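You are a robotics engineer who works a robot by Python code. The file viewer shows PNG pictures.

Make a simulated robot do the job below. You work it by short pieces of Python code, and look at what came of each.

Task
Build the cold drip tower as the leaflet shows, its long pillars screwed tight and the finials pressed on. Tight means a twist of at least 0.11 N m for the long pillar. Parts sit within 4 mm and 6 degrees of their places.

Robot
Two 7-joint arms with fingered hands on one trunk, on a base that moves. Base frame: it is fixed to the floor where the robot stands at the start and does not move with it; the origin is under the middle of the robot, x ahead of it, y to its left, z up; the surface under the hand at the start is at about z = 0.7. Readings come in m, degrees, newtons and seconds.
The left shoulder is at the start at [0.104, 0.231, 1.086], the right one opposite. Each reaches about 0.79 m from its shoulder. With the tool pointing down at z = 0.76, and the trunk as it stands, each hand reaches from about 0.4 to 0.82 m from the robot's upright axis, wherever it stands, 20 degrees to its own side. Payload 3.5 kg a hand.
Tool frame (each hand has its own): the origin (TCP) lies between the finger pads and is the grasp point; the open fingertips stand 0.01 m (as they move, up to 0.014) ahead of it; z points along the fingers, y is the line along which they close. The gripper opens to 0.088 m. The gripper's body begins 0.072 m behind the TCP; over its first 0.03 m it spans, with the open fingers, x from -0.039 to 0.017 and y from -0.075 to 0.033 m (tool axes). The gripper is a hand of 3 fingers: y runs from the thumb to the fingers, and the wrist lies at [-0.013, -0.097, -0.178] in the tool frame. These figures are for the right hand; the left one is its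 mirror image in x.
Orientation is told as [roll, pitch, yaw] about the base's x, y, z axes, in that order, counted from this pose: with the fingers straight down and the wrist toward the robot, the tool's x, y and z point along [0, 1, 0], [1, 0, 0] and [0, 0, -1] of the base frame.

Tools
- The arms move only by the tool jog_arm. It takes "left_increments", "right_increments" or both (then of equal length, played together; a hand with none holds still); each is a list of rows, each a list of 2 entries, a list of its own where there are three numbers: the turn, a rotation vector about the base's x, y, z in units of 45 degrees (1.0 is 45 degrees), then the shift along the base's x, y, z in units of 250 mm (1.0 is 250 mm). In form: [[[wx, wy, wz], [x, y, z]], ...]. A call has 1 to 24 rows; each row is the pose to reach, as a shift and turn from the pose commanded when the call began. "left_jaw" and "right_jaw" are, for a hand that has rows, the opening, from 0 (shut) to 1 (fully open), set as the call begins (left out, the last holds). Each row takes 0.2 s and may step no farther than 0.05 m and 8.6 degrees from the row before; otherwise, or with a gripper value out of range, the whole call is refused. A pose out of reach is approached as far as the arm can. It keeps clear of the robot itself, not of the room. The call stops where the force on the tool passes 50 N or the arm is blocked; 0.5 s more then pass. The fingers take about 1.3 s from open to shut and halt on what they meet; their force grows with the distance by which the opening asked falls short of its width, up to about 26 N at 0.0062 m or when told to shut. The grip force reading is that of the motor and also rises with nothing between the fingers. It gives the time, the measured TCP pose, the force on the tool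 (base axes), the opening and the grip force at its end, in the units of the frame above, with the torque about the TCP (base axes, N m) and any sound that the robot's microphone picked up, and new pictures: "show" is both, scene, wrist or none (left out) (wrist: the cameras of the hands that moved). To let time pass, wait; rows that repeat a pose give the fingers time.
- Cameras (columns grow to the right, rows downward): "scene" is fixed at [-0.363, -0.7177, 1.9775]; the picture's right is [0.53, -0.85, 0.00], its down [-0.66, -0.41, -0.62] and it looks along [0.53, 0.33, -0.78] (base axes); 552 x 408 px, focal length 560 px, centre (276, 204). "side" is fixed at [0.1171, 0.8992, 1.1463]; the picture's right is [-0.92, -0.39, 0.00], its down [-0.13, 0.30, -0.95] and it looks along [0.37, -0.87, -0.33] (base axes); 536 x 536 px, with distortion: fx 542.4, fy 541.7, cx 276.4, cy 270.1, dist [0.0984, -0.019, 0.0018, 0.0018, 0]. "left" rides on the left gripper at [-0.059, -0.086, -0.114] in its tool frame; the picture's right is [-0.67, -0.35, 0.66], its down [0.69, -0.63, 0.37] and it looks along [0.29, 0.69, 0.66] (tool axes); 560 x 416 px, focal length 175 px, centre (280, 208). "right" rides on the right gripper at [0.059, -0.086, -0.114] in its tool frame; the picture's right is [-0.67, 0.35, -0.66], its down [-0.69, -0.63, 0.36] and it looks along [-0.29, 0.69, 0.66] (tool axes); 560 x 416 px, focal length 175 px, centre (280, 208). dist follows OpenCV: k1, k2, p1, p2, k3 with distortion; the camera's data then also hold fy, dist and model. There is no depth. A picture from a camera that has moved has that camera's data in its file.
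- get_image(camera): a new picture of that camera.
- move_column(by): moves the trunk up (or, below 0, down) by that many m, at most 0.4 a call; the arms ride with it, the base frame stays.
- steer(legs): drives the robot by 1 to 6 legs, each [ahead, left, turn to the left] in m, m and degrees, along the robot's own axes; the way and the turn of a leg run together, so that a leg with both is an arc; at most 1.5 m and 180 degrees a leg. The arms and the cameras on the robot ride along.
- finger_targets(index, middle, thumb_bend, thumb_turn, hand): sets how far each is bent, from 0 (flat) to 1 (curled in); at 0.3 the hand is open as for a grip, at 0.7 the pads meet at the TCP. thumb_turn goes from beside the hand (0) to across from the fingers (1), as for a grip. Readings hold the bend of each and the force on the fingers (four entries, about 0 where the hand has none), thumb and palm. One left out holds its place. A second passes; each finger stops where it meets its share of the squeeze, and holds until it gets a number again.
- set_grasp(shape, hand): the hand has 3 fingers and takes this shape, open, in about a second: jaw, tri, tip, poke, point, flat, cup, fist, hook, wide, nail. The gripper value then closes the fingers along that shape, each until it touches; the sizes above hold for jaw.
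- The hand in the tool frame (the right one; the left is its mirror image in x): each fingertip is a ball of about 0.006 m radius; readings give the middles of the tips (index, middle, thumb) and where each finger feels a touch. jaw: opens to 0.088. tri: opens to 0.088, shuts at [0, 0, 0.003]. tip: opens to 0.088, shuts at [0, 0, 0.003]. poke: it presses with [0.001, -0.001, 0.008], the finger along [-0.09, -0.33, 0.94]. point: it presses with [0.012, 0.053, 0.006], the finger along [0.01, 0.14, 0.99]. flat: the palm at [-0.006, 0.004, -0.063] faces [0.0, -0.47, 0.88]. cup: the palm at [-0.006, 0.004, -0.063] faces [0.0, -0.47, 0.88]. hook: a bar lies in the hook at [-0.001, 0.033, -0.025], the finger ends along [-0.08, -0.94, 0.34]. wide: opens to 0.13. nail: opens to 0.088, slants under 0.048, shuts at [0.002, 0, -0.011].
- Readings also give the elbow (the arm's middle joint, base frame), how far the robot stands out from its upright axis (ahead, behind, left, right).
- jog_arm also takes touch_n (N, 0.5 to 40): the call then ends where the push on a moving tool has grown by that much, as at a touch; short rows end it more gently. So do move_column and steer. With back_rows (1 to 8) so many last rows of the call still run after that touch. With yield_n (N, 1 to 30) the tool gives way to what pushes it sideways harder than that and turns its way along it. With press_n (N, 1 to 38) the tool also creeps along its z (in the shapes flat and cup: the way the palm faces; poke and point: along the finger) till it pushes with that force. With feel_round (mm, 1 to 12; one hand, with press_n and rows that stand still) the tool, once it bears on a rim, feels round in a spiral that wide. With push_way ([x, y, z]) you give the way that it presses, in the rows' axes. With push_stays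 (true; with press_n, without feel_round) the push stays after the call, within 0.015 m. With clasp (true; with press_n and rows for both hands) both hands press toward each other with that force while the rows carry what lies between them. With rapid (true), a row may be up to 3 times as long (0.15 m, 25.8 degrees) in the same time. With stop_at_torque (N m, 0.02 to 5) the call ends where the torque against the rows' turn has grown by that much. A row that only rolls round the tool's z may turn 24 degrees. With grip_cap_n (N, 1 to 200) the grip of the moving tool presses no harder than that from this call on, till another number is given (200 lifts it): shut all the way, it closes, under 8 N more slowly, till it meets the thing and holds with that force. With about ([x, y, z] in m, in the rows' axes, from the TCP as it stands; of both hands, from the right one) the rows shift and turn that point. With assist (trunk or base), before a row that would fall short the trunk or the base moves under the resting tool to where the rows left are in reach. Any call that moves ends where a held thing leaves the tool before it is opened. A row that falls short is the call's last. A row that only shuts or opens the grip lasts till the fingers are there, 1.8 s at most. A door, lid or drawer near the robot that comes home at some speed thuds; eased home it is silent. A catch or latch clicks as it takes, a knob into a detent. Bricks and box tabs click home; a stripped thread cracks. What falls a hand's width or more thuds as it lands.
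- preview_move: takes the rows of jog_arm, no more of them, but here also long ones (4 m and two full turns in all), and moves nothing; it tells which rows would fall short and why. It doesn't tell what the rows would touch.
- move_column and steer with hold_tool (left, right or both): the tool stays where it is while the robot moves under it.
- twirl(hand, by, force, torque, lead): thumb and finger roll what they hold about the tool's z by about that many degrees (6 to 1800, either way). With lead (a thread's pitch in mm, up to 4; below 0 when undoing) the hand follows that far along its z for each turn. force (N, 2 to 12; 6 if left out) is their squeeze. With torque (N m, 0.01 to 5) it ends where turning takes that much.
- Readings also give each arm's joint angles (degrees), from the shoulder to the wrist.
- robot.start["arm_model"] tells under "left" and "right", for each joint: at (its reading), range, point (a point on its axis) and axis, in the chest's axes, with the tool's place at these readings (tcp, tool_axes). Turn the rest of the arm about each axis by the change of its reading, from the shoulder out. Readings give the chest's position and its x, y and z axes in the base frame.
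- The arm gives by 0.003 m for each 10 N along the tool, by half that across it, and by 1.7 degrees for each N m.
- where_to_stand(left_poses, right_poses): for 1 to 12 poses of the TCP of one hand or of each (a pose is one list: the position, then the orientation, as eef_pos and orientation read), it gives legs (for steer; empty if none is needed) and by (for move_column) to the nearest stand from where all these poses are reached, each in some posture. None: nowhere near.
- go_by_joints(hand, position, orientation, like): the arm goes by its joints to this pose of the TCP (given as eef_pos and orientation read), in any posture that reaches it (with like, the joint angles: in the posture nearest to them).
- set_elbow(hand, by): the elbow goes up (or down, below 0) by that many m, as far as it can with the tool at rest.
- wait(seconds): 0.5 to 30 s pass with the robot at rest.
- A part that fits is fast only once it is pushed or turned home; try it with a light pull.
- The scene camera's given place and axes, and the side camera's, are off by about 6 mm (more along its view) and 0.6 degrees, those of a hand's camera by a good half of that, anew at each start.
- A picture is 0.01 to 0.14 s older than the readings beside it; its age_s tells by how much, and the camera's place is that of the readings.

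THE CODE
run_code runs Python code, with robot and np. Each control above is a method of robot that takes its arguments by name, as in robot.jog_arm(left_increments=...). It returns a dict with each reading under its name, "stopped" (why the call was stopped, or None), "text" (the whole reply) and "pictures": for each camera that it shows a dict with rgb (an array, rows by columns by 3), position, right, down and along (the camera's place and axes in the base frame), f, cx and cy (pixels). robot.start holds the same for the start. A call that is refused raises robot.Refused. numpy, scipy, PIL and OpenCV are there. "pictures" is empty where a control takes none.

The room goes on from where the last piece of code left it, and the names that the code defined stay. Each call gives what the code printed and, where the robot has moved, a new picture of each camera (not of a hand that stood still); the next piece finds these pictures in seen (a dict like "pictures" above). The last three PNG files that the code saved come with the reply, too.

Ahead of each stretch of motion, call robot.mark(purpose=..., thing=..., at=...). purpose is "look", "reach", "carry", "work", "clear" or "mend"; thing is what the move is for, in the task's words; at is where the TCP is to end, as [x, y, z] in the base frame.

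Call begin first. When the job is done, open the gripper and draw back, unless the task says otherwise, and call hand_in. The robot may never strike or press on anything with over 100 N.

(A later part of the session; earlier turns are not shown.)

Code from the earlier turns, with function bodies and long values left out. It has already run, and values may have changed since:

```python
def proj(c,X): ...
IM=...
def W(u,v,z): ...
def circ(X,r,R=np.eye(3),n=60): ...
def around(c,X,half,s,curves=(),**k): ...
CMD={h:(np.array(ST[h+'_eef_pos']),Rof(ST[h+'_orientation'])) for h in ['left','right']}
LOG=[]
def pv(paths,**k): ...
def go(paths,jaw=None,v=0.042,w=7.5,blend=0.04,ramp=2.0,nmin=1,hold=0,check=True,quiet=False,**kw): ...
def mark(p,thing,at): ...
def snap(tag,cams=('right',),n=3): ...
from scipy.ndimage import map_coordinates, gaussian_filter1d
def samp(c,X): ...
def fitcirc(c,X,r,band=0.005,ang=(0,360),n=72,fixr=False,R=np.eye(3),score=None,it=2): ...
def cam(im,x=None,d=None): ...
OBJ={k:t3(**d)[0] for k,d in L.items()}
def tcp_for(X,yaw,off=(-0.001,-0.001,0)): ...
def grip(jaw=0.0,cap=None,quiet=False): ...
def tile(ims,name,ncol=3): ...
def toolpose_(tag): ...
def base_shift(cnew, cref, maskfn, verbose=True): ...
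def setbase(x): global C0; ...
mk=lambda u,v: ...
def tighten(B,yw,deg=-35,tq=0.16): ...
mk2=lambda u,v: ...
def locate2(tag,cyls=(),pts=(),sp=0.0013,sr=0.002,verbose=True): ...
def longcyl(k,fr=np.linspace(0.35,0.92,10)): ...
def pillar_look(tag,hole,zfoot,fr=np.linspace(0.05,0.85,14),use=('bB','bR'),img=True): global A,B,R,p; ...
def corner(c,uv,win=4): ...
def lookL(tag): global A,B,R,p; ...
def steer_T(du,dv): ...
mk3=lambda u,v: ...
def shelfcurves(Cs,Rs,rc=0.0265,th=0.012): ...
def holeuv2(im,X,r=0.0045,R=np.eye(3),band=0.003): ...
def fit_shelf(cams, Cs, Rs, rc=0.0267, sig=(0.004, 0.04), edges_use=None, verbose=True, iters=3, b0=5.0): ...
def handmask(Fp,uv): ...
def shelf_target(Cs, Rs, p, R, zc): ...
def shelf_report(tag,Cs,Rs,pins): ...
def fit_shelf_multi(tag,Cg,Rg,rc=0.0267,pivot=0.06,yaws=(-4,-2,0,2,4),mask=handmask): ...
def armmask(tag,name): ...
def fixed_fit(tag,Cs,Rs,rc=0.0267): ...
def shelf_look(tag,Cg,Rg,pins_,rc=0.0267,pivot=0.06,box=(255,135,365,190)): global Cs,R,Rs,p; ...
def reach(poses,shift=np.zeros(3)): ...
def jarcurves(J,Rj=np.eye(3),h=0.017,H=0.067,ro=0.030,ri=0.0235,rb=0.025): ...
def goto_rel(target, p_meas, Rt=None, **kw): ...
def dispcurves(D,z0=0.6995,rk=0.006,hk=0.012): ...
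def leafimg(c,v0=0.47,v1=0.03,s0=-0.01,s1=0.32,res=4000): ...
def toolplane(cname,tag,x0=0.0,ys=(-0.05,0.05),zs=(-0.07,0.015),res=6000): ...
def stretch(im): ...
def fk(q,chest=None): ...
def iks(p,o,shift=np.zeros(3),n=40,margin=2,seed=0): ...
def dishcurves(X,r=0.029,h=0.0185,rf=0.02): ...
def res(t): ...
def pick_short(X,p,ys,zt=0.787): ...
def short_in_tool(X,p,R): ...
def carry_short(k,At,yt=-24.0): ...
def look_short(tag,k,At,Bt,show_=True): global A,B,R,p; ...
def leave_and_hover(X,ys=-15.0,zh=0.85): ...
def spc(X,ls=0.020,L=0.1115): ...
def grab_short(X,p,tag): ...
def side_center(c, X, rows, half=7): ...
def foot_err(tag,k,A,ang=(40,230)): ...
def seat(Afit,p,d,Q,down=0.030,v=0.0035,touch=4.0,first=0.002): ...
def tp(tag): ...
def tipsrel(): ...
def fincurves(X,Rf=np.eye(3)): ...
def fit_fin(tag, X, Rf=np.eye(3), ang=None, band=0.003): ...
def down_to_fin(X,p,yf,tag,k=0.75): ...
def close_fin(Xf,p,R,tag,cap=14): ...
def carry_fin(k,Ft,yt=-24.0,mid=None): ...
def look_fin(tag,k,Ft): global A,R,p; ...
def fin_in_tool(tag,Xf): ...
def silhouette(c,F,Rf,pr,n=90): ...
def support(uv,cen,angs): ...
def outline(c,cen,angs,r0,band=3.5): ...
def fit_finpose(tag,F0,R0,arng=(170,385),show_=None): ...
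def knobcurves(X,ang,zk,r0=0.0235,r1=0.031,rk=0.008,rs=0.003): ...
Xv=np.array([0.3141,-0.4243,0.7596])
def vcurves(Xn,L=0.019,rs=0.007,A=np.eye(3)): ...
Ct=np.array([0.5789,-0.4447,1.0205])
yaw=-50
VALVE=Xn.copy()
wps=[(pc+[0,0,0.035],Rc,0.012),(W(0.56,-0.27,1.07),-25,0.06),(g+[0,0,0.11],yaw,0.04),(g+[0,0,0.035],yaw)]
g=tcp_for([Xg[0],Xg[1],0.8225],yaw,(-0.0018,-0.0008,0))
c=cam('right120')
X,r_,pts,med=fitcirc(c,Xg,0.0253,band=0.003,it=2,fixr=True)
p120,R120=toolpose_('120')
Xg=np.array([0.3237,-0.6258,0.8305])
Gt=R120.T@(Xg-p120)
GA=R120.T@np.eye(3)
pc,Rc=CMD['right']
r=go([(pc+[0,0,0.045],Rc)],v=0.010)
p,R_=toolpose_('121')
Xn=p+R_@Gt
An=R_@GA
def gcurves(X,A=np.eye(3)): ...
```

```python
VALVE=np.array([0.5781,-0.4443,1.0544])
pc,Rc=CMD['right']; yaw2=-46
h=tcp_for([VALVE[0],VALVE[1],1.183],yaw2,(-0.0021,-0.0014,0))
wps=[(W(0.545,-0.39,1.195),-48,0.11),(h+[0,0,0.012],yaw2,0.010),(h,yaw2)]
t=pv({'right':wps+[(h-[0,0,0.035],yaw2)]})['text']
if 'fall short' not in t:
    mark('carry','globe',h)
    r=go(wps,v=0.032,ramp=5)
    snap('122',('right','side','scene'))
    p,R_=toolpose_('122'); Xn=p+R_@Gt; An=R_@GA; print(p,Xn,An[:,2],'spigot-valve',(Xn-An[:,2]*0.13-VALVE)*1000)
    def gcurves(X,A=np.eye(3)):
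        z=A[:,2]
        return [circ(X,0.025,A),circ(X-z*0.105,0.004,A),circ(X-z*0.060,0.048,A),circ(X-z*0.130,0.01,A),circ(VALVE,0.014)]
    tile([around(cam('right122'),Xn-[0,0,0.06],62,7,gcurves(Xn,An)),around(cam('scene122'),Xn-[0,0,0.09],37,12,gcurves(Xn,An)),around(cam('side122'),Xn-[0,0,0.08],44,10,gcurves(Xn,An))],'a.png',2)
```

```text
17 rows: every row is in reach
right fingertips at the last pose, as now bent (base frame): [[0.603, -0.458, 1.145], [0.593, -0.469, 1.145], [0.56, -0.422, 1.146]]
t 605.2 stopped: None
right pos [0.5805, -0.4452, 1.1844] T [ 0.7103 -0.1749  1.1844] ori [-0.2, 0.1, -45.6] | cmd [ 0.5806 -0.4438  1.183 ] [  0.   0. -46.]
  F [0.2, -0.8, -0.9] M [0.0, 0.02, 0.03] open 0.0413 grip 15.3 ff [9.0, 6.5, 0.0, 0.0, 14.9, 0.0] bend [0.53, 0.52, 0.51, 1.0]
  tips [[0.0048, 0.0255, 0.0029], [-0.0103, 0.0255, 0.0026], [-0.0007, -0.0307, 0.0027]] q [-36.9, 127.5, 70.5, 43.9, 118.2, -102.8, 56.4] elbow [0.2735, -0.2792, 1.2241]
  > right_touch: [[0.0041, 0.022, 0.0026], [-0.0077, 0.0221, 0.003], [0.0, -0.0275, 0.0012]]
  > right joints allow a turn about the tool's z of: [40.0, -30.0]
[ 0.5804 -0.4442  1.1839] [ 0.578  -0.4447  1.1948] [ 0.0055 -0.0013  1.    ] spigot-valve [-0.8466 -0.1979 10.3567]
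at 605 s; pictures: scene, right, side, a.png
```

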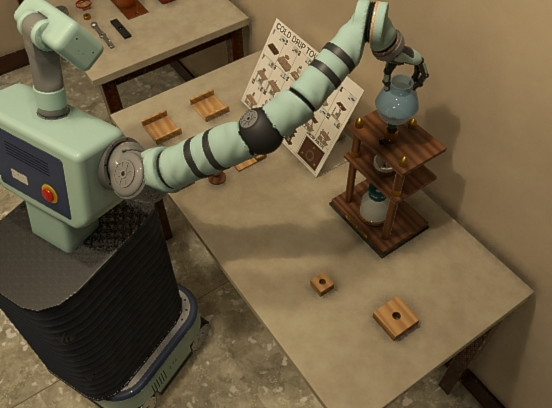

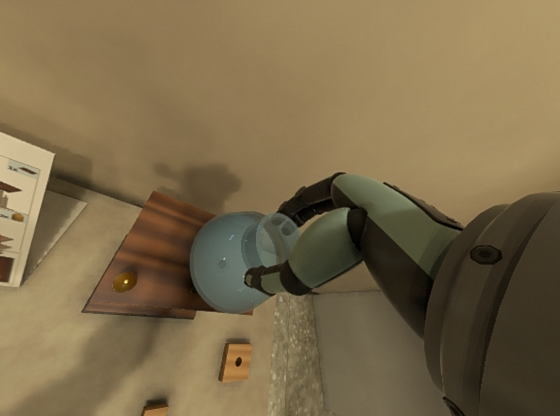

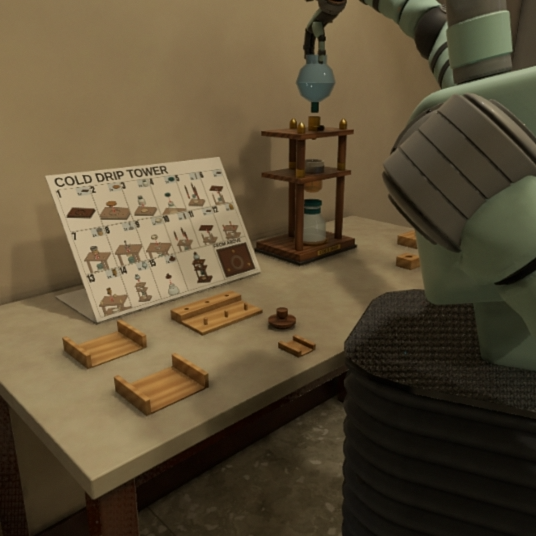

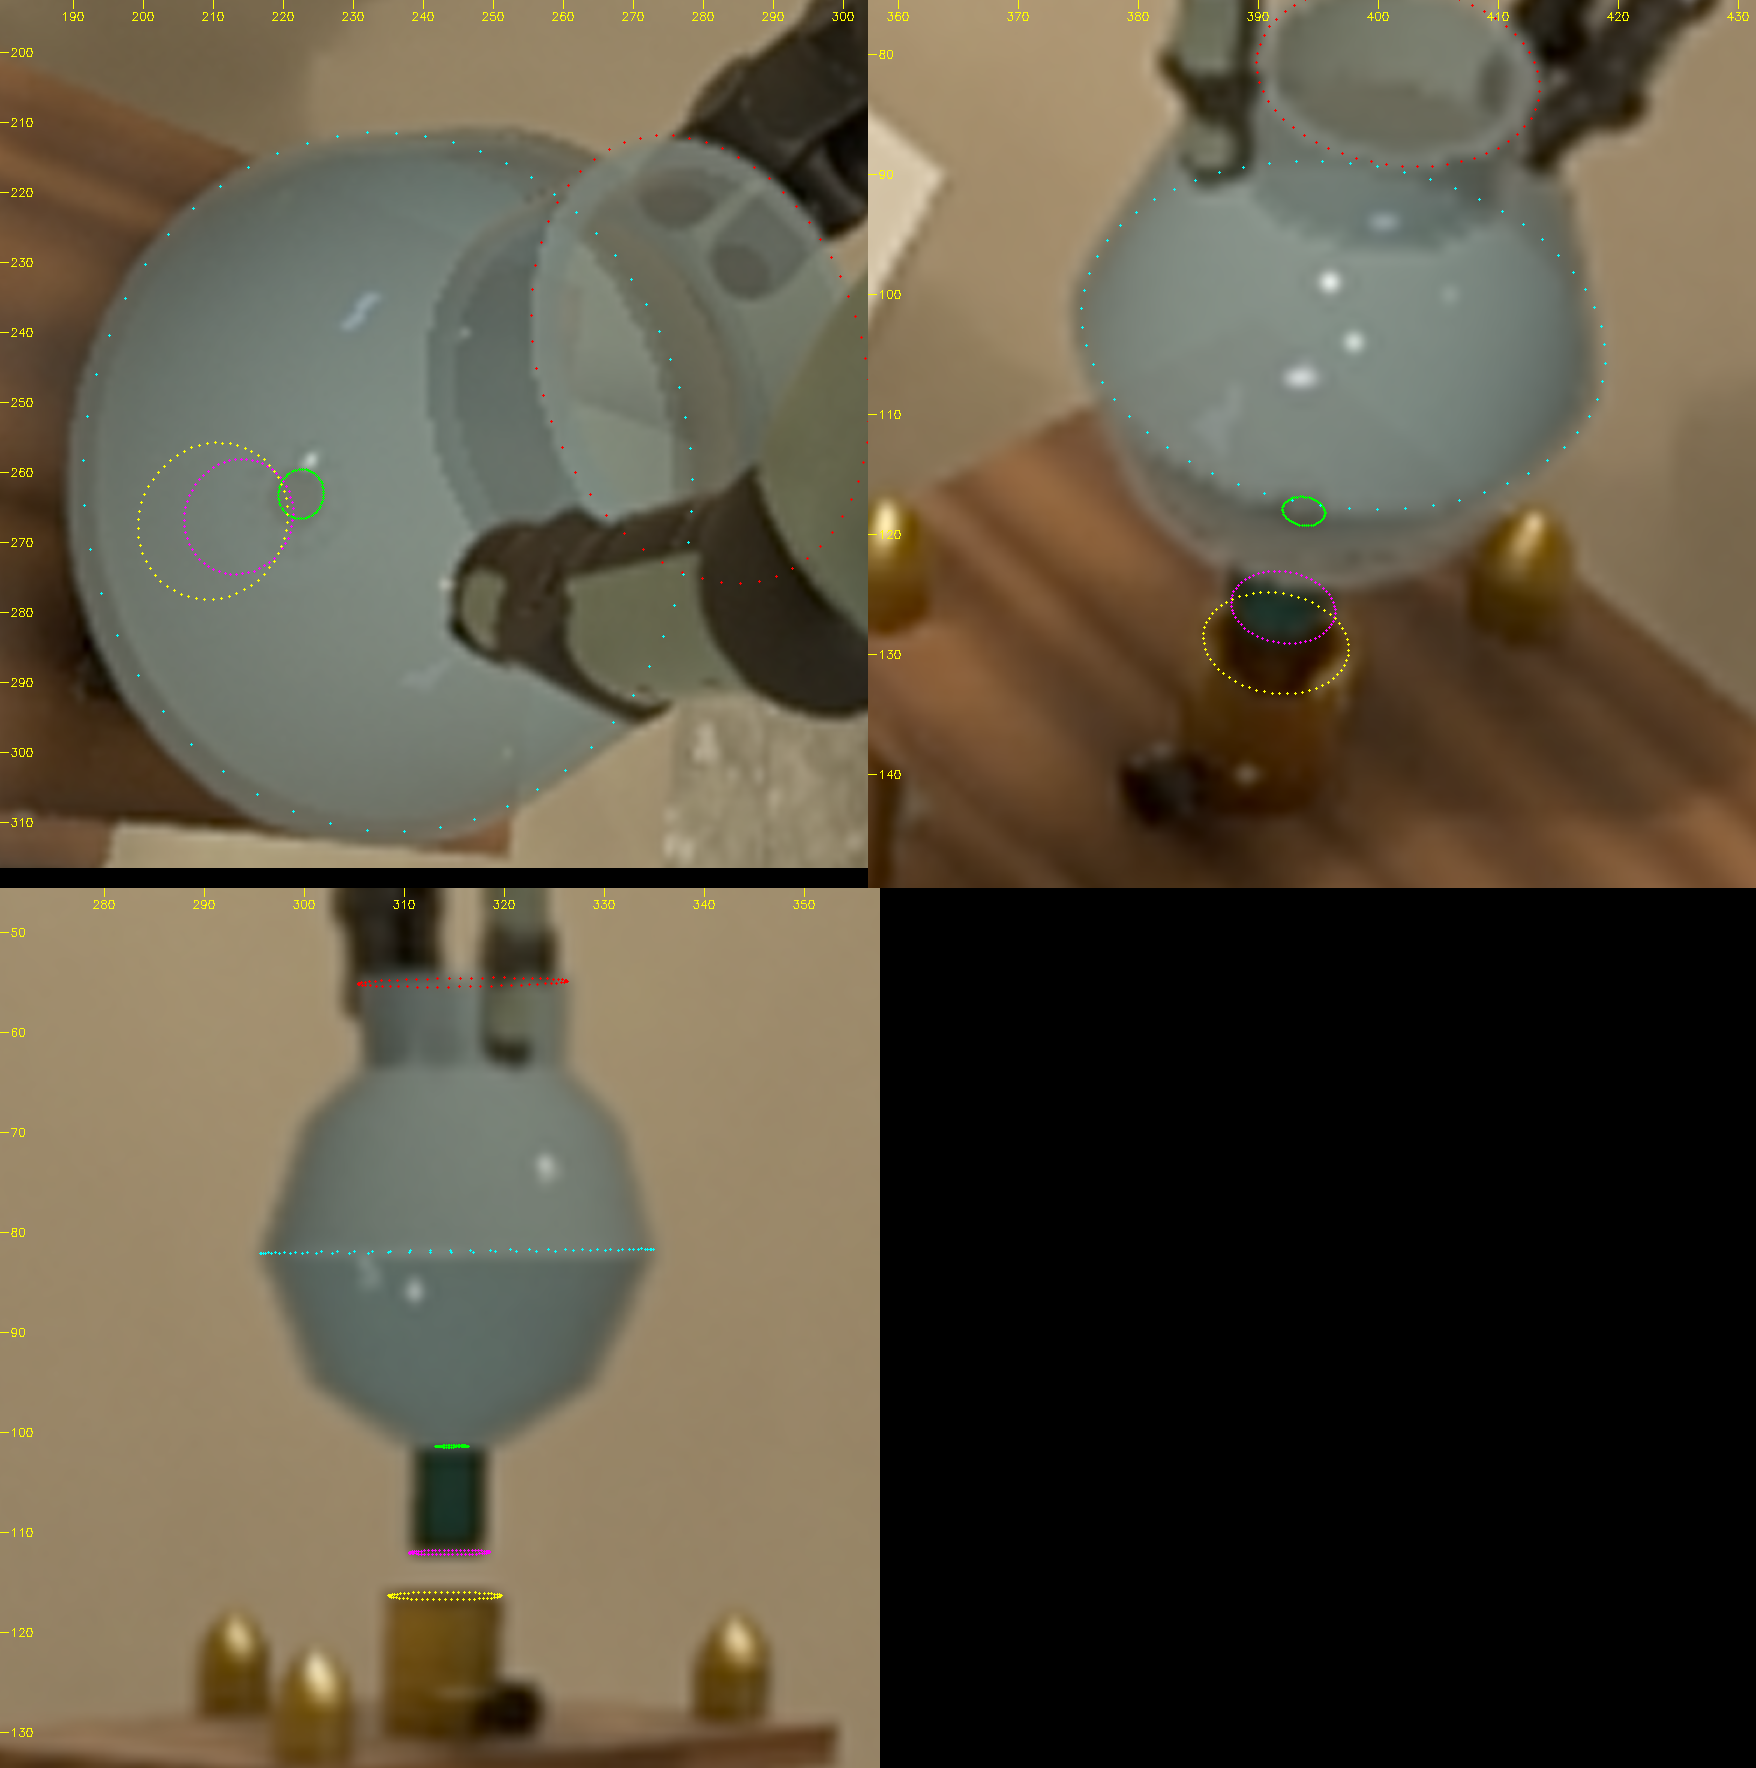

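```python
def latfit(c,X,r,zs,A=np.eye(3),band=0.004):
    # lateral centre of a vertical cylinder, across the camera's line of sight
    d=np.array(X)-np.array(c['position']); e=np.cross(d,[0,0,1]); e/=np.linalg.norm(e); out=[]
    for z in zs:
        O=np.array(X)+A[:,2]*z; ed=[]
        for sg in (-1,1):
            rr=np.linspace(r-band,r+band,81); s=samp(c,O+np.outer(sg*rr,e))
            g=np.linalg.norm(gaussian_filter1d(s,3,axis=0,order=1),axis=1); k=np.argmax(g[4:-4])+4; ed.append(sg*rr[k])
        out.append([(ed[0]+ed[1])/2*1000,(ed[1]-ed[0])*1000])
    return e,np.array(out)
S=Xn-An[:,2]*0.13
cs=cam('side122'); cc=cam('scene122')
e1,a=latfit(cs,S,0.0095,[0.004,0.008,0.012,0.016,0.02],An); print(e1,a.T)
e1,b=latfit(cs,VALVE,0.014,[-0.005,-0.008,-0.011,-0.014]); print(b.T)
e1,b=latfit(cam('side119'),VALVE,0.014,[-0.005,-0.008,-0.011,-0.014]); print(b.T)
print('globe',latfit(cs,Xn,0.048,[-0.06],An)[1],latfit(cs,Xn,0.0245,[-0.012,-0.016],An)[1])
e2,a=latfit(cc,Xn,0.049,[-0.06],An); print(e2,a)
X,r_,pts,med=fitcirc(cam('scene119'),VALVE,0.0113,band=0.002,it=2); print('valve bore scene',X,r_,med)
X2,r2,pts2,med=fitcirc(cc,S,0.0095,band=0.003,ang=(110,290),it=2,fixr=True); print('spigot scene',X2,S,med)
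X3,r3,pts3,med=fitcirc(cc,Xn,0.025,band=0.003,ang=(110,290),it=2); print('neck scene',X3,Xn,r3,med)
X4,r4,pts4,med=fitcirc(cam('right55'),Xv,0.0115,band=0.0015,it=2); print('bore',r4)
tile([around(cc,S,14,28,[circ(S,0.0095),circ(VALVE,0.0115),pts2],gamma=0.5),around(cam('scene119'),S,14,28,[circ(S,0.0095),circ(VALVE,0.0115),pts])],'a.png',2)
```

```text
[-0.9461 -0.3239  0.    ] [[ 0.05 -0.05 -0.15 -0.25 -0.35]
 [19.9  19.9  19.9  19.7  19.7 ]]
[[-0.95 -0.95 -0.9  -0.8 ]
 [29.9  29.9  30.   30.  ]]
[[-0.95 -0.95 -0.9  -0.85]
 [29.9  29.9  30.   30.1 ]]
globe [[-0.45 95.1 ]] [[ 0.9  50.6 ]
 [ 1.05 50.5 ]]
[ 0.2772 -0.9608  0.    ] [[-1.25 97.5 ]]
valve bore scene [ 0.5788 -0.4441  1.0544] 0.012283061653218174 0.000553921640702745
spigot scene [ 0.5776 -0.4433  1.0648] [ 0.5773 -0.4445  1.0648] 0.0005612013257005558
neck scene [ 0.5784 -0.4439  1.1948] [ 0.578  -0.4447  1.1948] 0.02562738345463944 0.0005730287341996956
bore 0.012867465382323827
at 605 s; pictures: a.png
```

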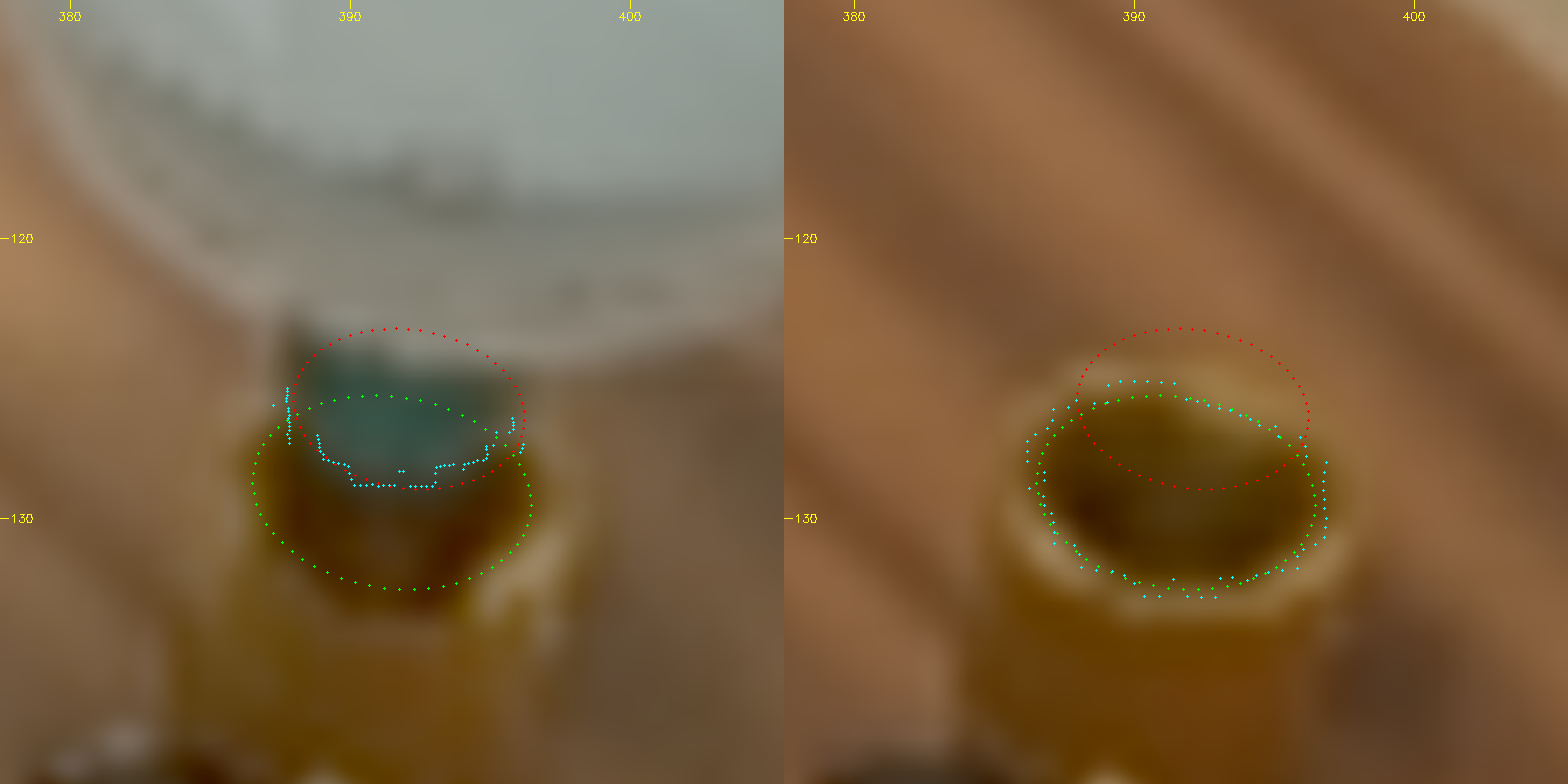

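```python
pc,Rc=CMD['right']; d=np.array([0.0020,-0.0010,-0.0045])
mark('carry','globe',pc+d-[0,0,0.03])
r=go([(pc+d,Rc)],v=0.002,nmin=3)
def look_globe(tag):
    snap(tag,('right','side','scene'))
    p,R_=toolpose_(tag); Xn=p+R_@Gt; An=R_@GA; S=Xn-An[:,2]*0.13
    cs=cam('side'+tag); cc=cam('scene'+tag)
    e1,a=latfit(cs,S,0.0095,[0.012,0.016,0.02],An); _,b=latfit(cs,VALVE,0.014,[-0.005,-0.008,-0.011,-0.014])
    o1=(S-VALVE)@e1*1000+a[:,0].mean()-b[:,0].mean()
    e2,a2=latfit(cc,Xn,0.049,[-0.06],An)
    o2=(S-VALVE)@e2*1000+a2[0,0]
    print('model',(S-VALVE)*1000,'axis',An[:,2],'o1',o1,'o2',o2,'xy',np.linalg.solve([e1[:2],e2[:2]],[o1,o2]),'reading-cmd',(p-CMD['right'][0])*1000)
    tile([around(cc,Xn-[0,0,0.09],37,11,gcurves(Xn,An)),around(cs,Xn-[0,0,0.08],44,9,gcurves(Xn,An))],'a.png',2)
    return Xn,An
Xn,An=look_globe('123')
```

```text
t 606.4 stopped: None
right pos [0.5835, -0.4448, 1.1785] T [ 0.7129 -0.1734  1.1785] ori [-0.2, 0.1, -45.6] | cmd [ 0.5826 -0.4448  1.1785] [  0.   0. -46.]
  F [1.1, 0.2, -1.5] M [-0.04, 0.0, 0.0] open 0.0413 grip 14.9 ff [9.1, 6.4, 0.1, 0.0, 14.9, 0.1] bend [0.53, 0.52, 0.51, 1.0]
  tips [[0.0048, 0.0255, 0.0029], [-0.0103, 0.0255, 0.0026], [-0.0007, -0.0307, 0.0027]] q [-37.6, 127.3, 70.1, 44.5, 118.1, -101.5, 56.4] elbow [0.2759, -0.2826, 1.2203]
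  > right_touch: [[0.0039, 0.0217, 0.004], [-0.0081, 0.0228, 0.0033], [0.0, -0.0272, 0.0019]]
  > right joints allow a turn about the tool's z of: [40.0, -30.0]
model [ 2.1526 -0.5883  4.1771] axis [ 0.0058 -0.0015  1.    ] o1 -0.7936835043259146 o2 -0.24053259353893575 xy [0.6855 0.447 ] reading-cmd [ 0.8795  0.2043 -0.7366]
at 606 s; pictures: scene, right, side, a.png
```

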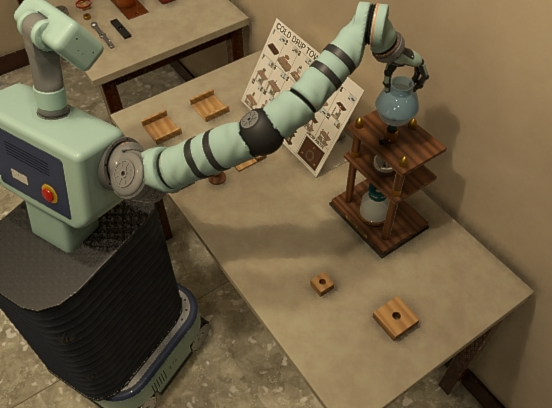

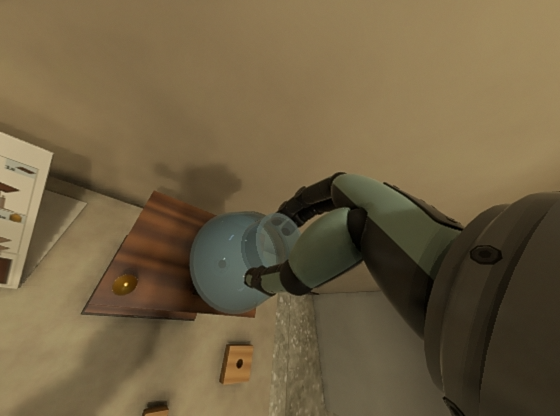

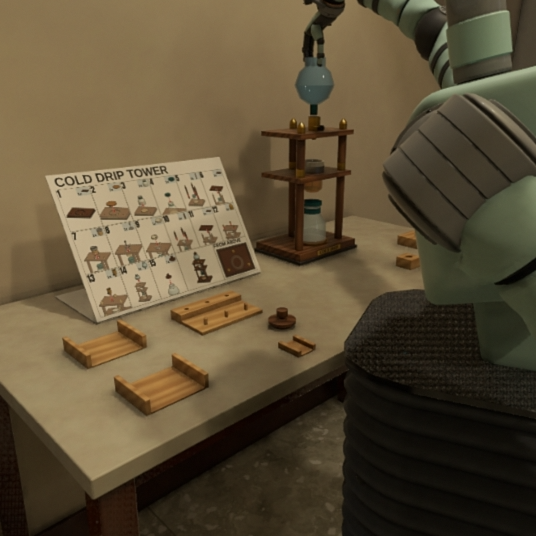

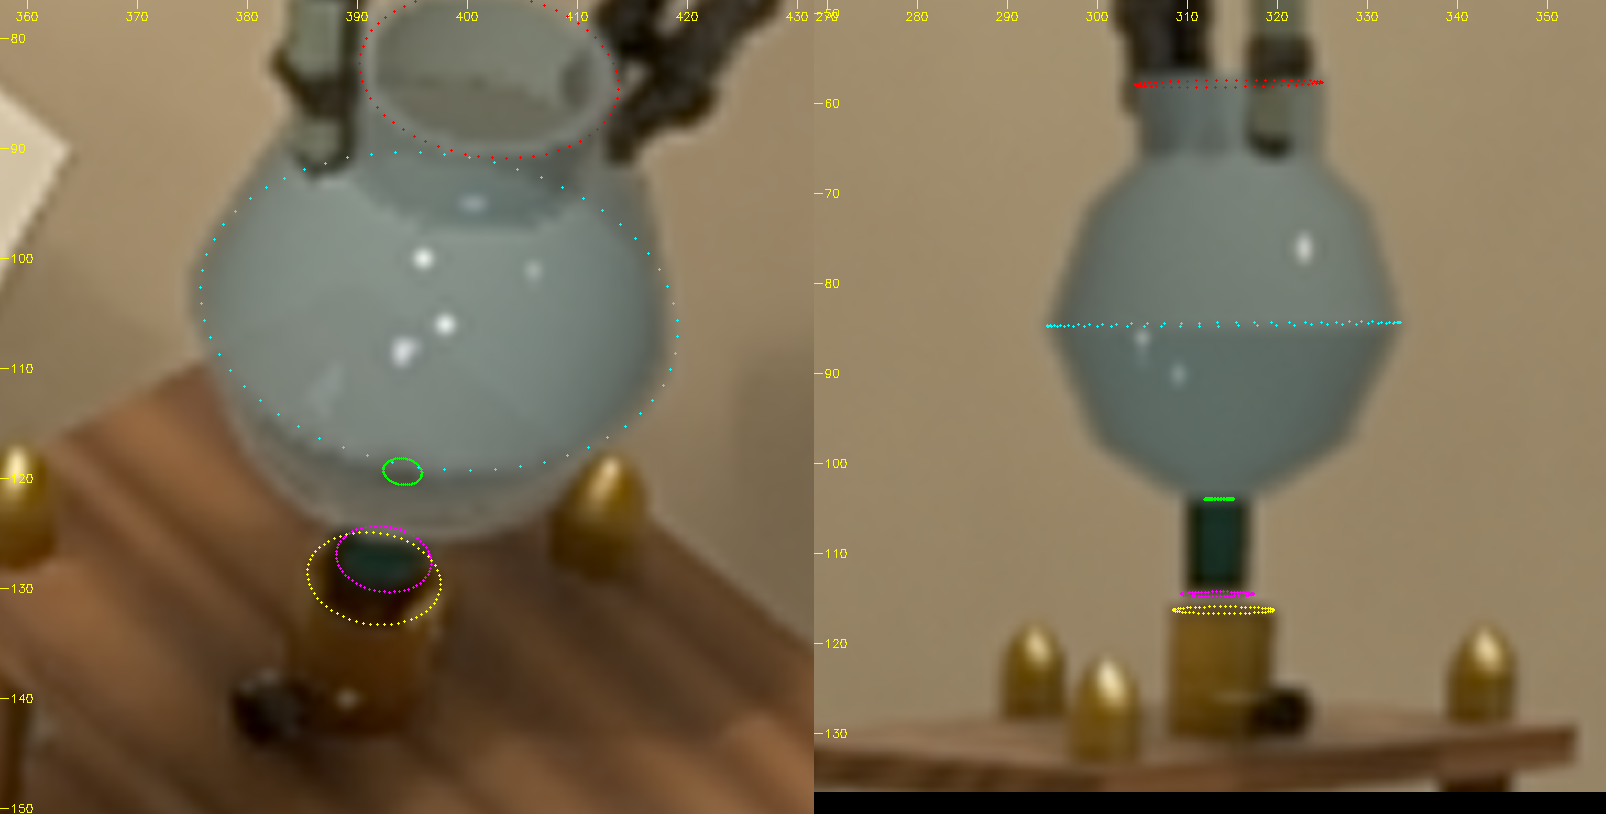

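```python
pc,Rc=CMD['right']
mark('carry','globe',pc-[0,0,0.028])
r=go([(pc+[0,-0.0002,-0.034],Rc)],v=0.003,touch_n=4.5)
Xn,An=look_globe('124'); print(Xn)
```

```text
t 609.4 stopped: stopped in row 13 (right hand): the force on the tool changed by as much as was asked; the commanded pose now lies on the row's line, as far along as the tool got
right pos [0.5819, -0.4443, 1.1541] T [ 0.7113 -0.1736  1.1541] ori [-0.2, 0.1, -45.6] | cmd [ 0.5819 -0.4443  1.1541] [ -0.2   0.1 -45.6]
  F [-0.1, -0.1, -1.1] M [0.04, 0.02, -0.05] open 0.0414 grip 15.3 ff [9.5, 5.9, 0.0, 0.0, 14.9, 0.0] bend [0.53, 0.52, 0.52, 1.0]
  tips [[0.0048, 0.0255, 0.0029], [-0.0103, 0.0255, 0.0026], [-0.0007, -0.0307, 0.0027]] q [-38.0, 123.2, 68.5, 52.3, 116.5, -98.5, 59.3] elbow [0.2605, -0.2985, 1.2069]
  > right_touch: [[0.0036, 0.022, 0.003], [-0.0079, 0.0232, 0.0027], [-0.0002, -0.0269, 0.0019]]
  > right joints allow a turn about the tool's z of: [50.0, -40.0]
  > stopped in row 13 (right hand): the force on the tool changed by as much as was asked; the commanded pose now lies on the row's line, as far along as the tool got
model [  0.6309  -0.2482 -20.3923] axis [ 0.0065 -0.0021  1.    ] o1 0.9006118547785273 o2 -0.28703777098691713 xy [-0.9599  0.0224] reading-cmd [ 0.1146 -0.0731 -0.9079]
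[ 0.5796 -0.4448  1.164 ]
at 609 s; pictures: scene, right, side, a.png
```

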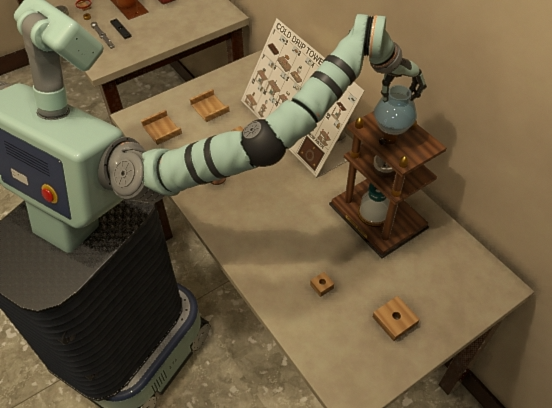

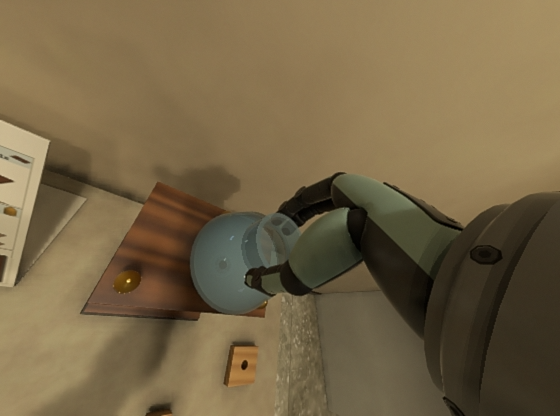

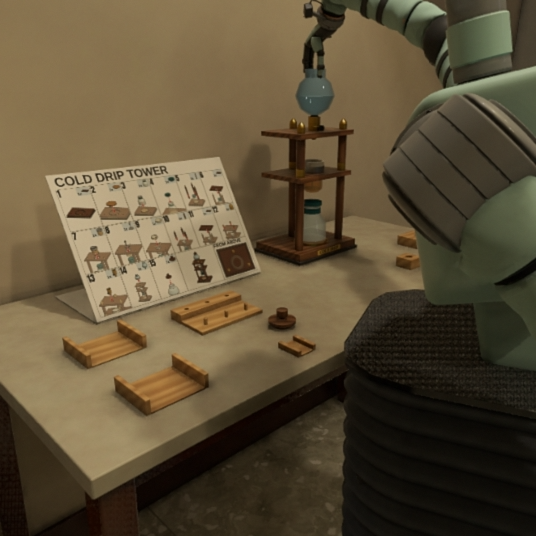

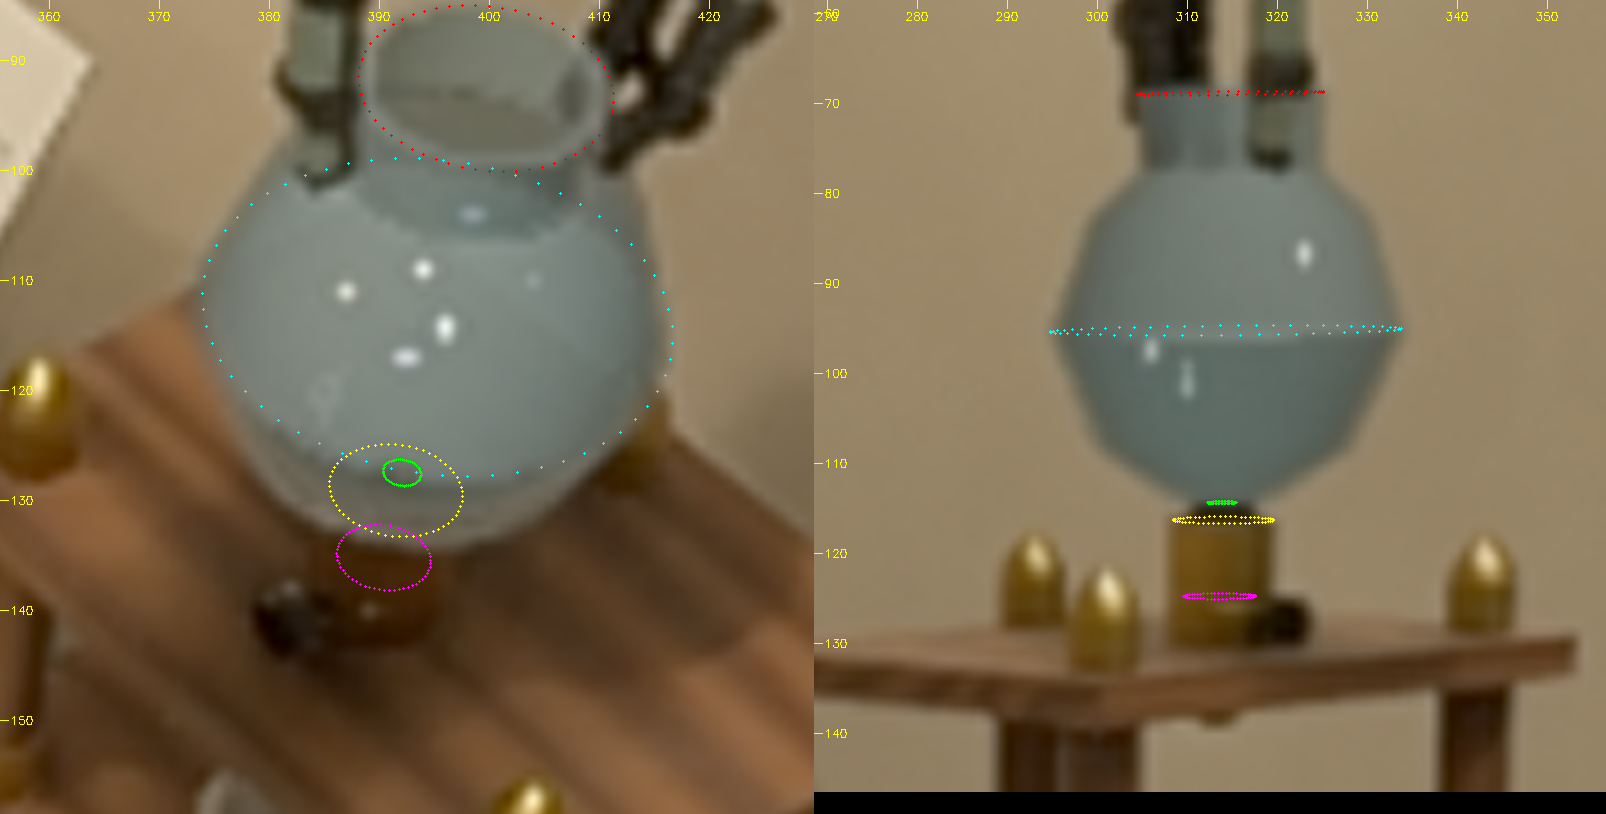

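```python
ims=[]
for t in ('right54','right55','right112'):
    c=cam(t)
    X,r_,pts,med=fitcirc(c,Xv,0.0122,band=0.001,it=1); 
    print(t,'rim',X,r_)
    best=[]
    for dep in np.arange(0.016,0.030,0.001):
        Xf,rf,pts,med=fitcirc(c,X-[0,0,dep],0.0108,band=0.002,ang=(-110,70) if t!='right112' else (-80,20),it=2)
        best.append((round(dep,3),((Xf-X)[:2]*1000).round(1).tolist(),round(rf*1000,1),round(med*1000,2)))
    print(best)
    ims.append(around(c,Xv-[0,0,0.008],40,8,[circ(X,r_),circ(X-[0,0,0.020],0.011),circ(X-[0,0,0.025],0.011)]))
tile(ims,'a.png')
print(LOG[-1] if isinstance(LOG[-1],str) else type(LOG[-1]))
```

```text
right54 rim [ 0.3145 -0.4248  0.7596] 0.01262184198328897
[(np.float64(0.016), [-1.1, -0.2], np.float64(9.9), np.float64(0.11)), (np.float64(0.017), [-0.8, -0.2], np.float64(10.0), np.float64(0.1)), (np.float64(0.018), [-0.6, -0.3], np.float64(10.1), np.float64(0.11)), (np.float64(0.019), [-0.3, -0.3], np.float64(10.2), np.float64(0.13)), (np.float64(0.02), [-0.1, -0.3], np.float64(10.3), np.float64(0.12)), (np.float64(0.021), [0.2, -0.3], np.float64(10.4), np.float64(0.11)), (np.float64(0.022), [0.5, -0.4], np.float64(10.4), np.float64(0.12)), (np.float64(0.023), [0.8, -0.4], np.float64(10.5), np.float64(0.11)), (np.float64(0.024), [1.0, -0.5], np.float64(10.6), np.float64(0.1)), (np.float64(0.025), [1.3, -0.5], np.float64(10.6), np.float64(0.11)), (np.float64(0.026), [1.6, -0.5], np.float64(10.7), np.float64(0.11)), (np.float64(0.027), [1.8, -0.6], np.float64(10.8), np.float64(0.11)), (np.float64(0.028), [2.1, -0.6], np.float64(10.9), np.float64(0.11)), (np.float64(0.029), [2.5, -0.8], np.float64(10.8), np.float64(0.17))]
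right55 rim [ 0.3142 -0.4248  0.7596] 0.012687815129471704
[(np.float64(0.016), [-1.2, -0.2], np.float64(9.6), np.float64(0.1)), (np.float64(0.017), [-0.9, -0.3], np.float64(9.7), np.float64(0.12)), (np.float64(0.018), [-0.6, -0.4], np.float64(9.8), np.float64(0.11)), (np.float64(0.019), [-0.2, -0.4], np.float64(9.8), np.float64(0.11)), (np.float64(0.02), [0.1, -0.5], np.float64(9.9), np.float64(0.11)), (np.float64(0.021), [0.3, -0.5], np.float64(10.0), np.float64(0.12)), (np.float64(0.022), [0.6, -0.6], np.float64(10.1), np.float64(0.12)), (np.float64(0.023), [1.0, -0.7], np.float64(10.1), np.float64(0.11)), (np.float64(0.024), [1.2, -0.7], np.float64(10.3), np.float64(0.12)), (np.float64(0.025), [1.4, -0.7], np.float64(10.5), np.float64(0.11)), (np.float64(0.026), [1.7, -0.7], np.float64(10.6), np.float64(0.12)), (np.float64(0.027), [2.1, -0.8], np.float64(10.6), np.float64(0.1)), (np.float64(0.028), [2.2, -0.8], np.float64(10.8), np.float64(0.09)), (np.float64(0.029), [2.4, -0.8], np.float64(11.0), np.float64(0.08))]
right112 rim [ 0.3142 -0.4245  0.7596] 0.012683439402157342
[(np.float64(0.016), [-4.4, 4.9], np.float64(17.1), np.float64(0.64)), (np.float64(0.017), [-1.2, -0.3], np.float64(9.0), np.float64(0.26)), (np.float64(0.018), [-2.6, -0.1], np.float64(10.8), np.float64(0.21)), (np.float64(0.019), [-0.6, -0.9], np.float64(9.4), np.float64(0.25)), (np.float64(0.02), [-0.1, -0.8], np.float64(9.7), np.float64(0.32)), (np.float64(0.021), [0.2, -1.2], np.float64(9.9), np.float64(0.29)), (np.float64(0.022), [1.6, -1.8], np.float64(9.4), np.float64(0.49)), (np.float64(0.023), [-4.7, 4.9], np.float64(16.5), np.float64(0.53)), (np.float64(0.024), [-4.9, 4.9], np.float64(17.4), np.float64(0.85)), (np.float64(0.025), [2.3, 2.8], np.float64(10.5), np.float64(0.41)), (np.float64(0.026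), [6.5, -0.7], np.float64(6.4), np.float64(0.24)), (np.float64(0.027), [7.3, -1.7], np.float64(6.0), np.float64(0.25)), (np.float64(0.028), [7.2, -1.8], np.float64(6.5), np.float64(0.2)), (np.float64(0.029), [6.8, -1.7], np.float64(7.1), np.float64(0.18))]
<class 'dict'>
at 609 s; pictures: a.png
```

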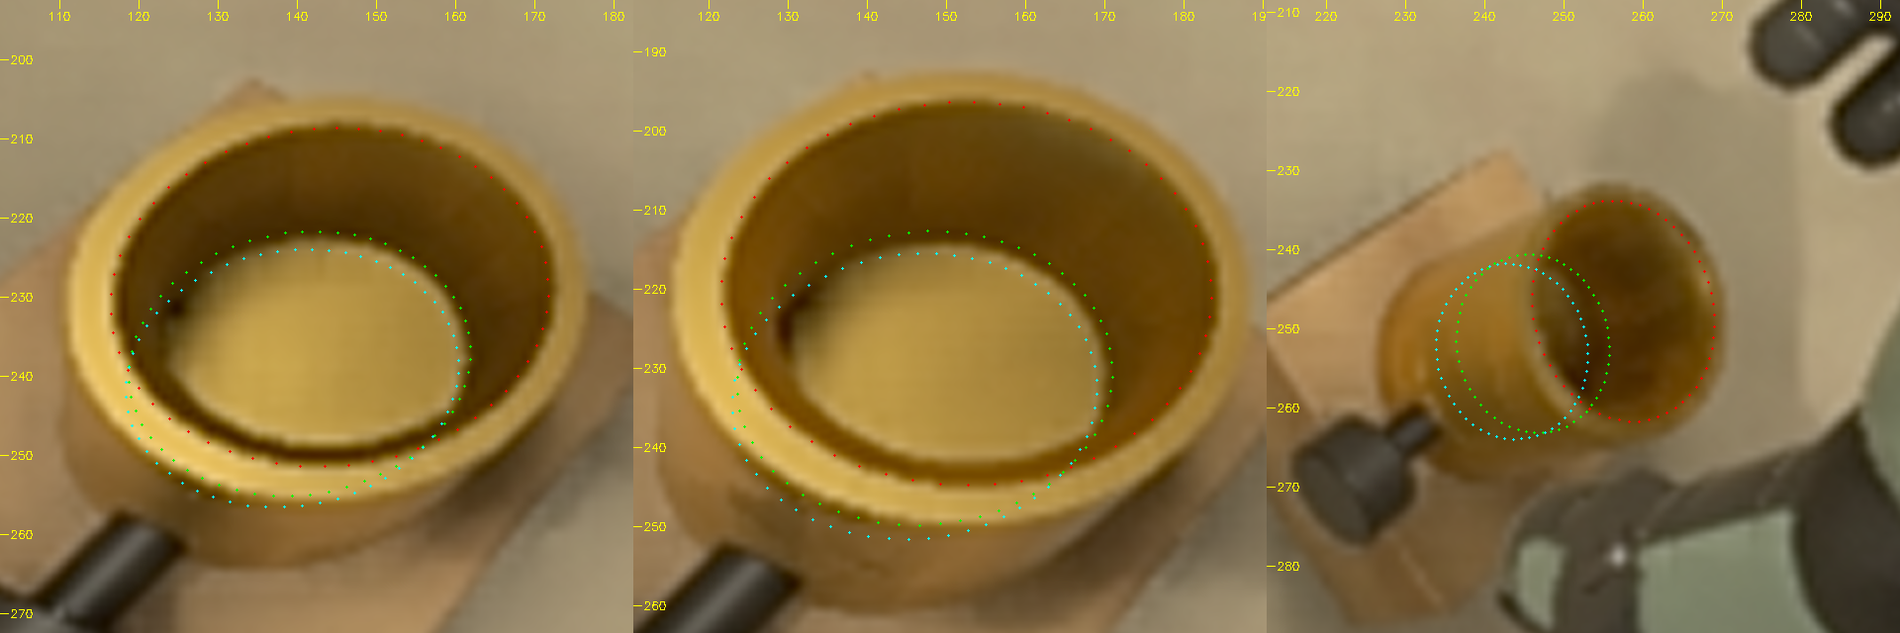

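```python
GLOBE=Xn.copy()
Xl=np.array(OBJ['woodlid_top'])
L_=[]
for k in IM:
    if k.startswith('right'):
        c=cam(k); uv=proj(c,Xl)[0]; dist=np.linalg.norm(np.array(c['position'])-Xl)
        if 0<uv[0]<560 and 0<uv[1]<416 and (Xl-np.array(c['position']))@np.array(c['along'])>0 and dist<0.25: L_.append((float(round(dist,3)),k,uv.round(0).tolist()))
L_.sort(); print(L_)
def lcurves(X,A=np.eye(3)):
    z=A[:,2]
    return [circ(X,0.0105,A),circ(X-z*0.016,0.0265,A),circ(X-z*0.022,0.0265,A),circ(X-z*0.0305,0.019,A)]
ims=[around(cam(k),Xl-[0,0,0.015],50,6,lcurves(Xl)) for k in [l[1] for l in L_[:10:2]]]+[around(cam('side124'),Xl-[0,0,0.015],25,12,lcurves(Xl))]
tile(ims,'a.png',3)
```

```text
[(0.177, 'right71', [168.0, 366.0]), (0.177, 'right72', [168.0, 366.0]), (0.199, 'right76', [219.0, 415.0]), (0.204, 'right107', [361.0, 296.0]), (0.204, 'right108', [359.0, 295.0]), (0.22, 'right106', [332.0, 297.0]), (0.235, 'right6', [227.0, 149.0])]
at 609 s; pictures: a.png
```

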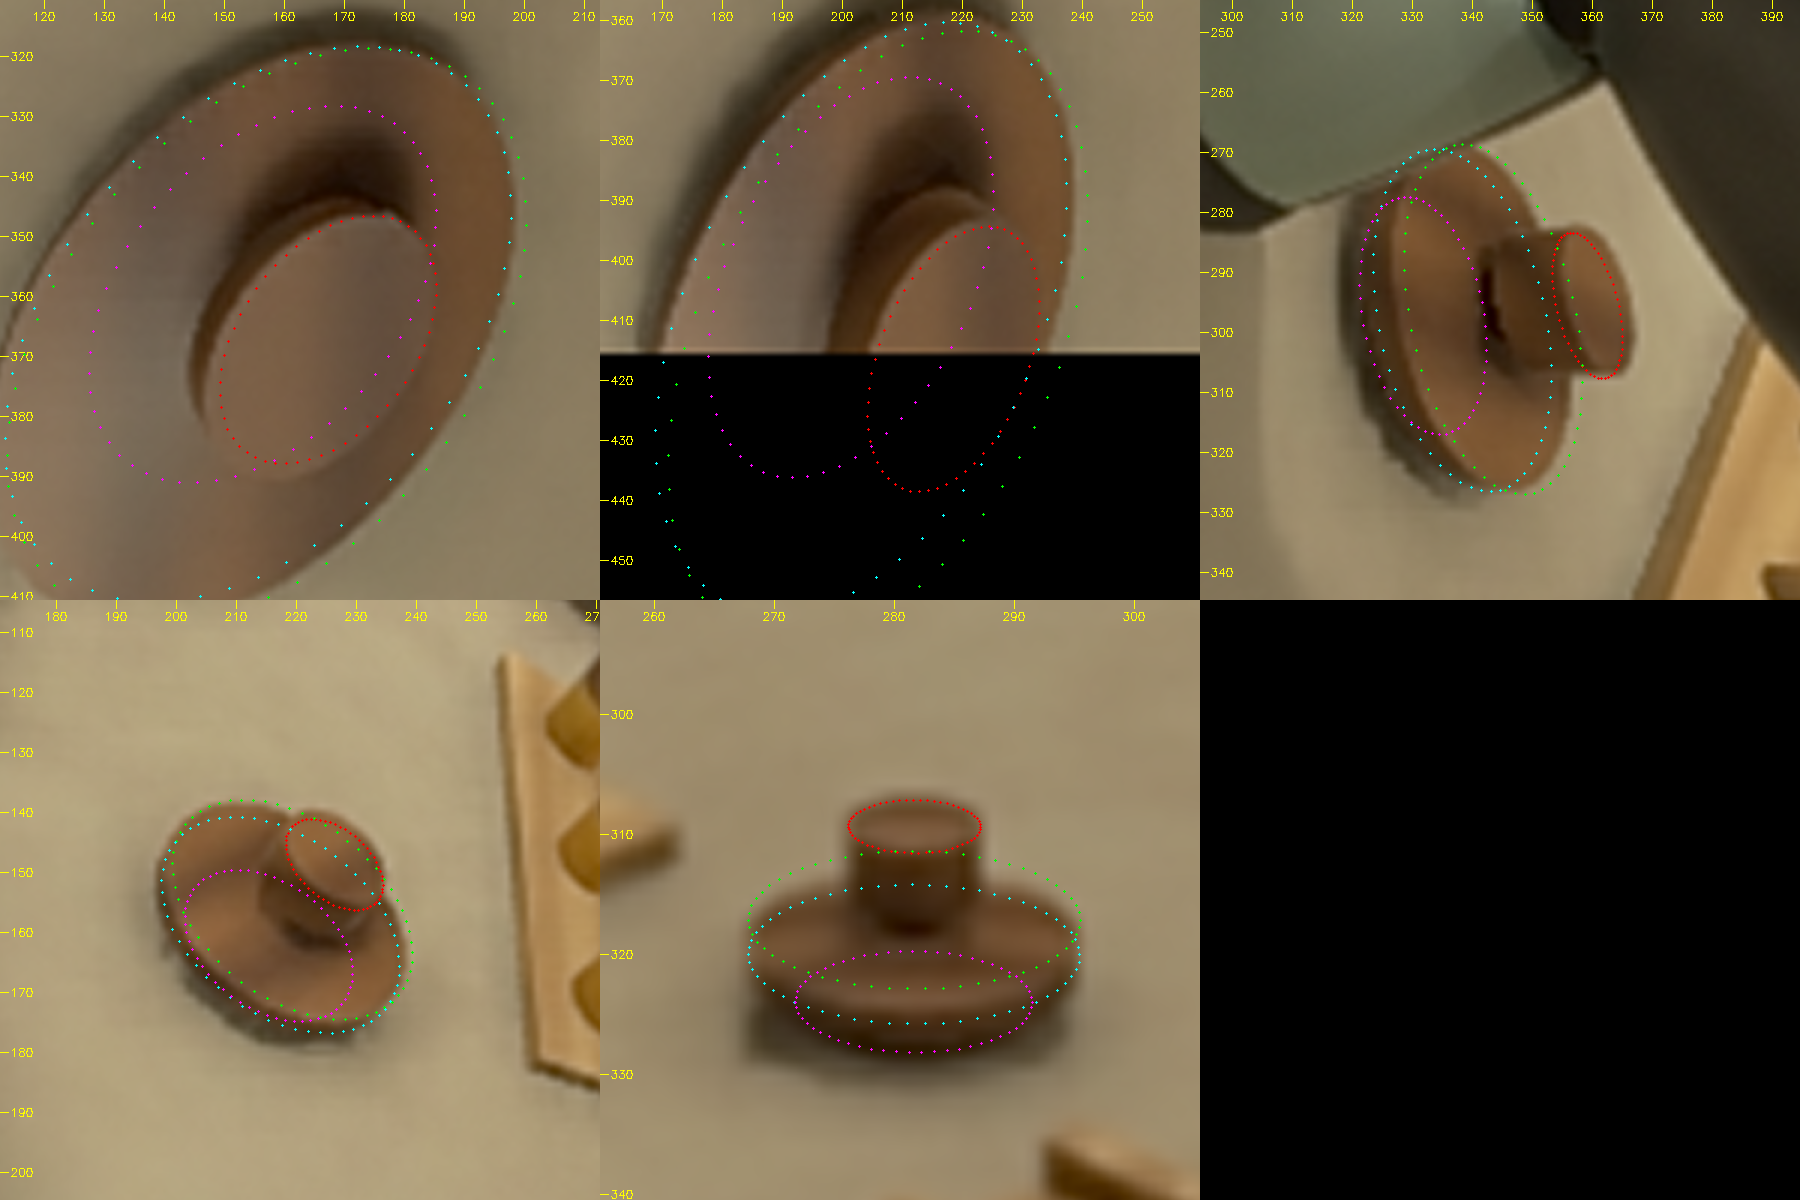

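```python
pc,Rc=CMD['right']
Xl=np.array([0.4748,0.0195,0.731])
for t in ('right71','right108','right106'):
    X,r_,pts,med=fitcirc(cam(t),Xl,0.011,band=0.0015,it=2); print(t,X,r_,med)
for yaw in (10,25,40,50,60,70):
    g=tcp_for([Xl[0],Xl[1],0.7265],yaw,(-0.0018,-0.0008,0))
    out=[]
    for yaw2 in (-55,-46,-35):
        seq=[(pc+[0,0,0.032],Rc),(W(0.55,-0.09,1.15),-15),(W(0.46,0.12,0.92),(yaw+20)/2+10),(g+[0,0,0.08],yaw),(g,yaw),(g+[0,0,0.06],yaw),(W(0.47,0.08,0.97),(yaw+20)/2),(W(0.55,-0.1,1.2),-25),(np.r_[GLOBE[:2],1.21],yaw2),(np.r_[GLOBE[:2],1.18],yaw2)]
        out.append(res(reach(seq)))
    print(yaw,out)
```

```text
right71 [0.4743 0.0204 0.731 ] 0.011112108509644785 9.102465015961916e-05
right108 [0.4761 0.0216 0.731 ] 0.011113087880815633 0.0003207684610000757
right106 [0.4753 0.0209 0.731 ] 0.01101268276923 0.0002085651065599171
10 [' row 5, 6, 7 (row 5: joint 1, 2 at its end (1 is at the shoulder) short by 0.07 m a', ' row 5, 6, 7 (row 5: joint 1, 2 at its end (1 is at the shoulder) short by 0.07 m a', ' row 5, 6, 7 (row 5: joint 1, 2 at its end (1 is at the shoulder) short by 0.07 m a']
25 [' row 5, 6 (row 5: joint 1, 2 at its end (1 is at the shoulder) short by 0.048 m ', ' row 5, 6 (row 5: joint 1, 2 at its end (1 is at the shoulder) short by 0.048 m ', ' row 5, 6 (row 5: joint 1, 2 at its end (1 is at the shoulder) short by 0.048 m ']
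40 ['ok', 'ok', 'ok']
50 ['ok', 'ok', 'ok']
60 ['ok', 'ok', 'ok']
70 ['ok', 'ok', 'ok']
at 609 s; pictures: scene, side
```

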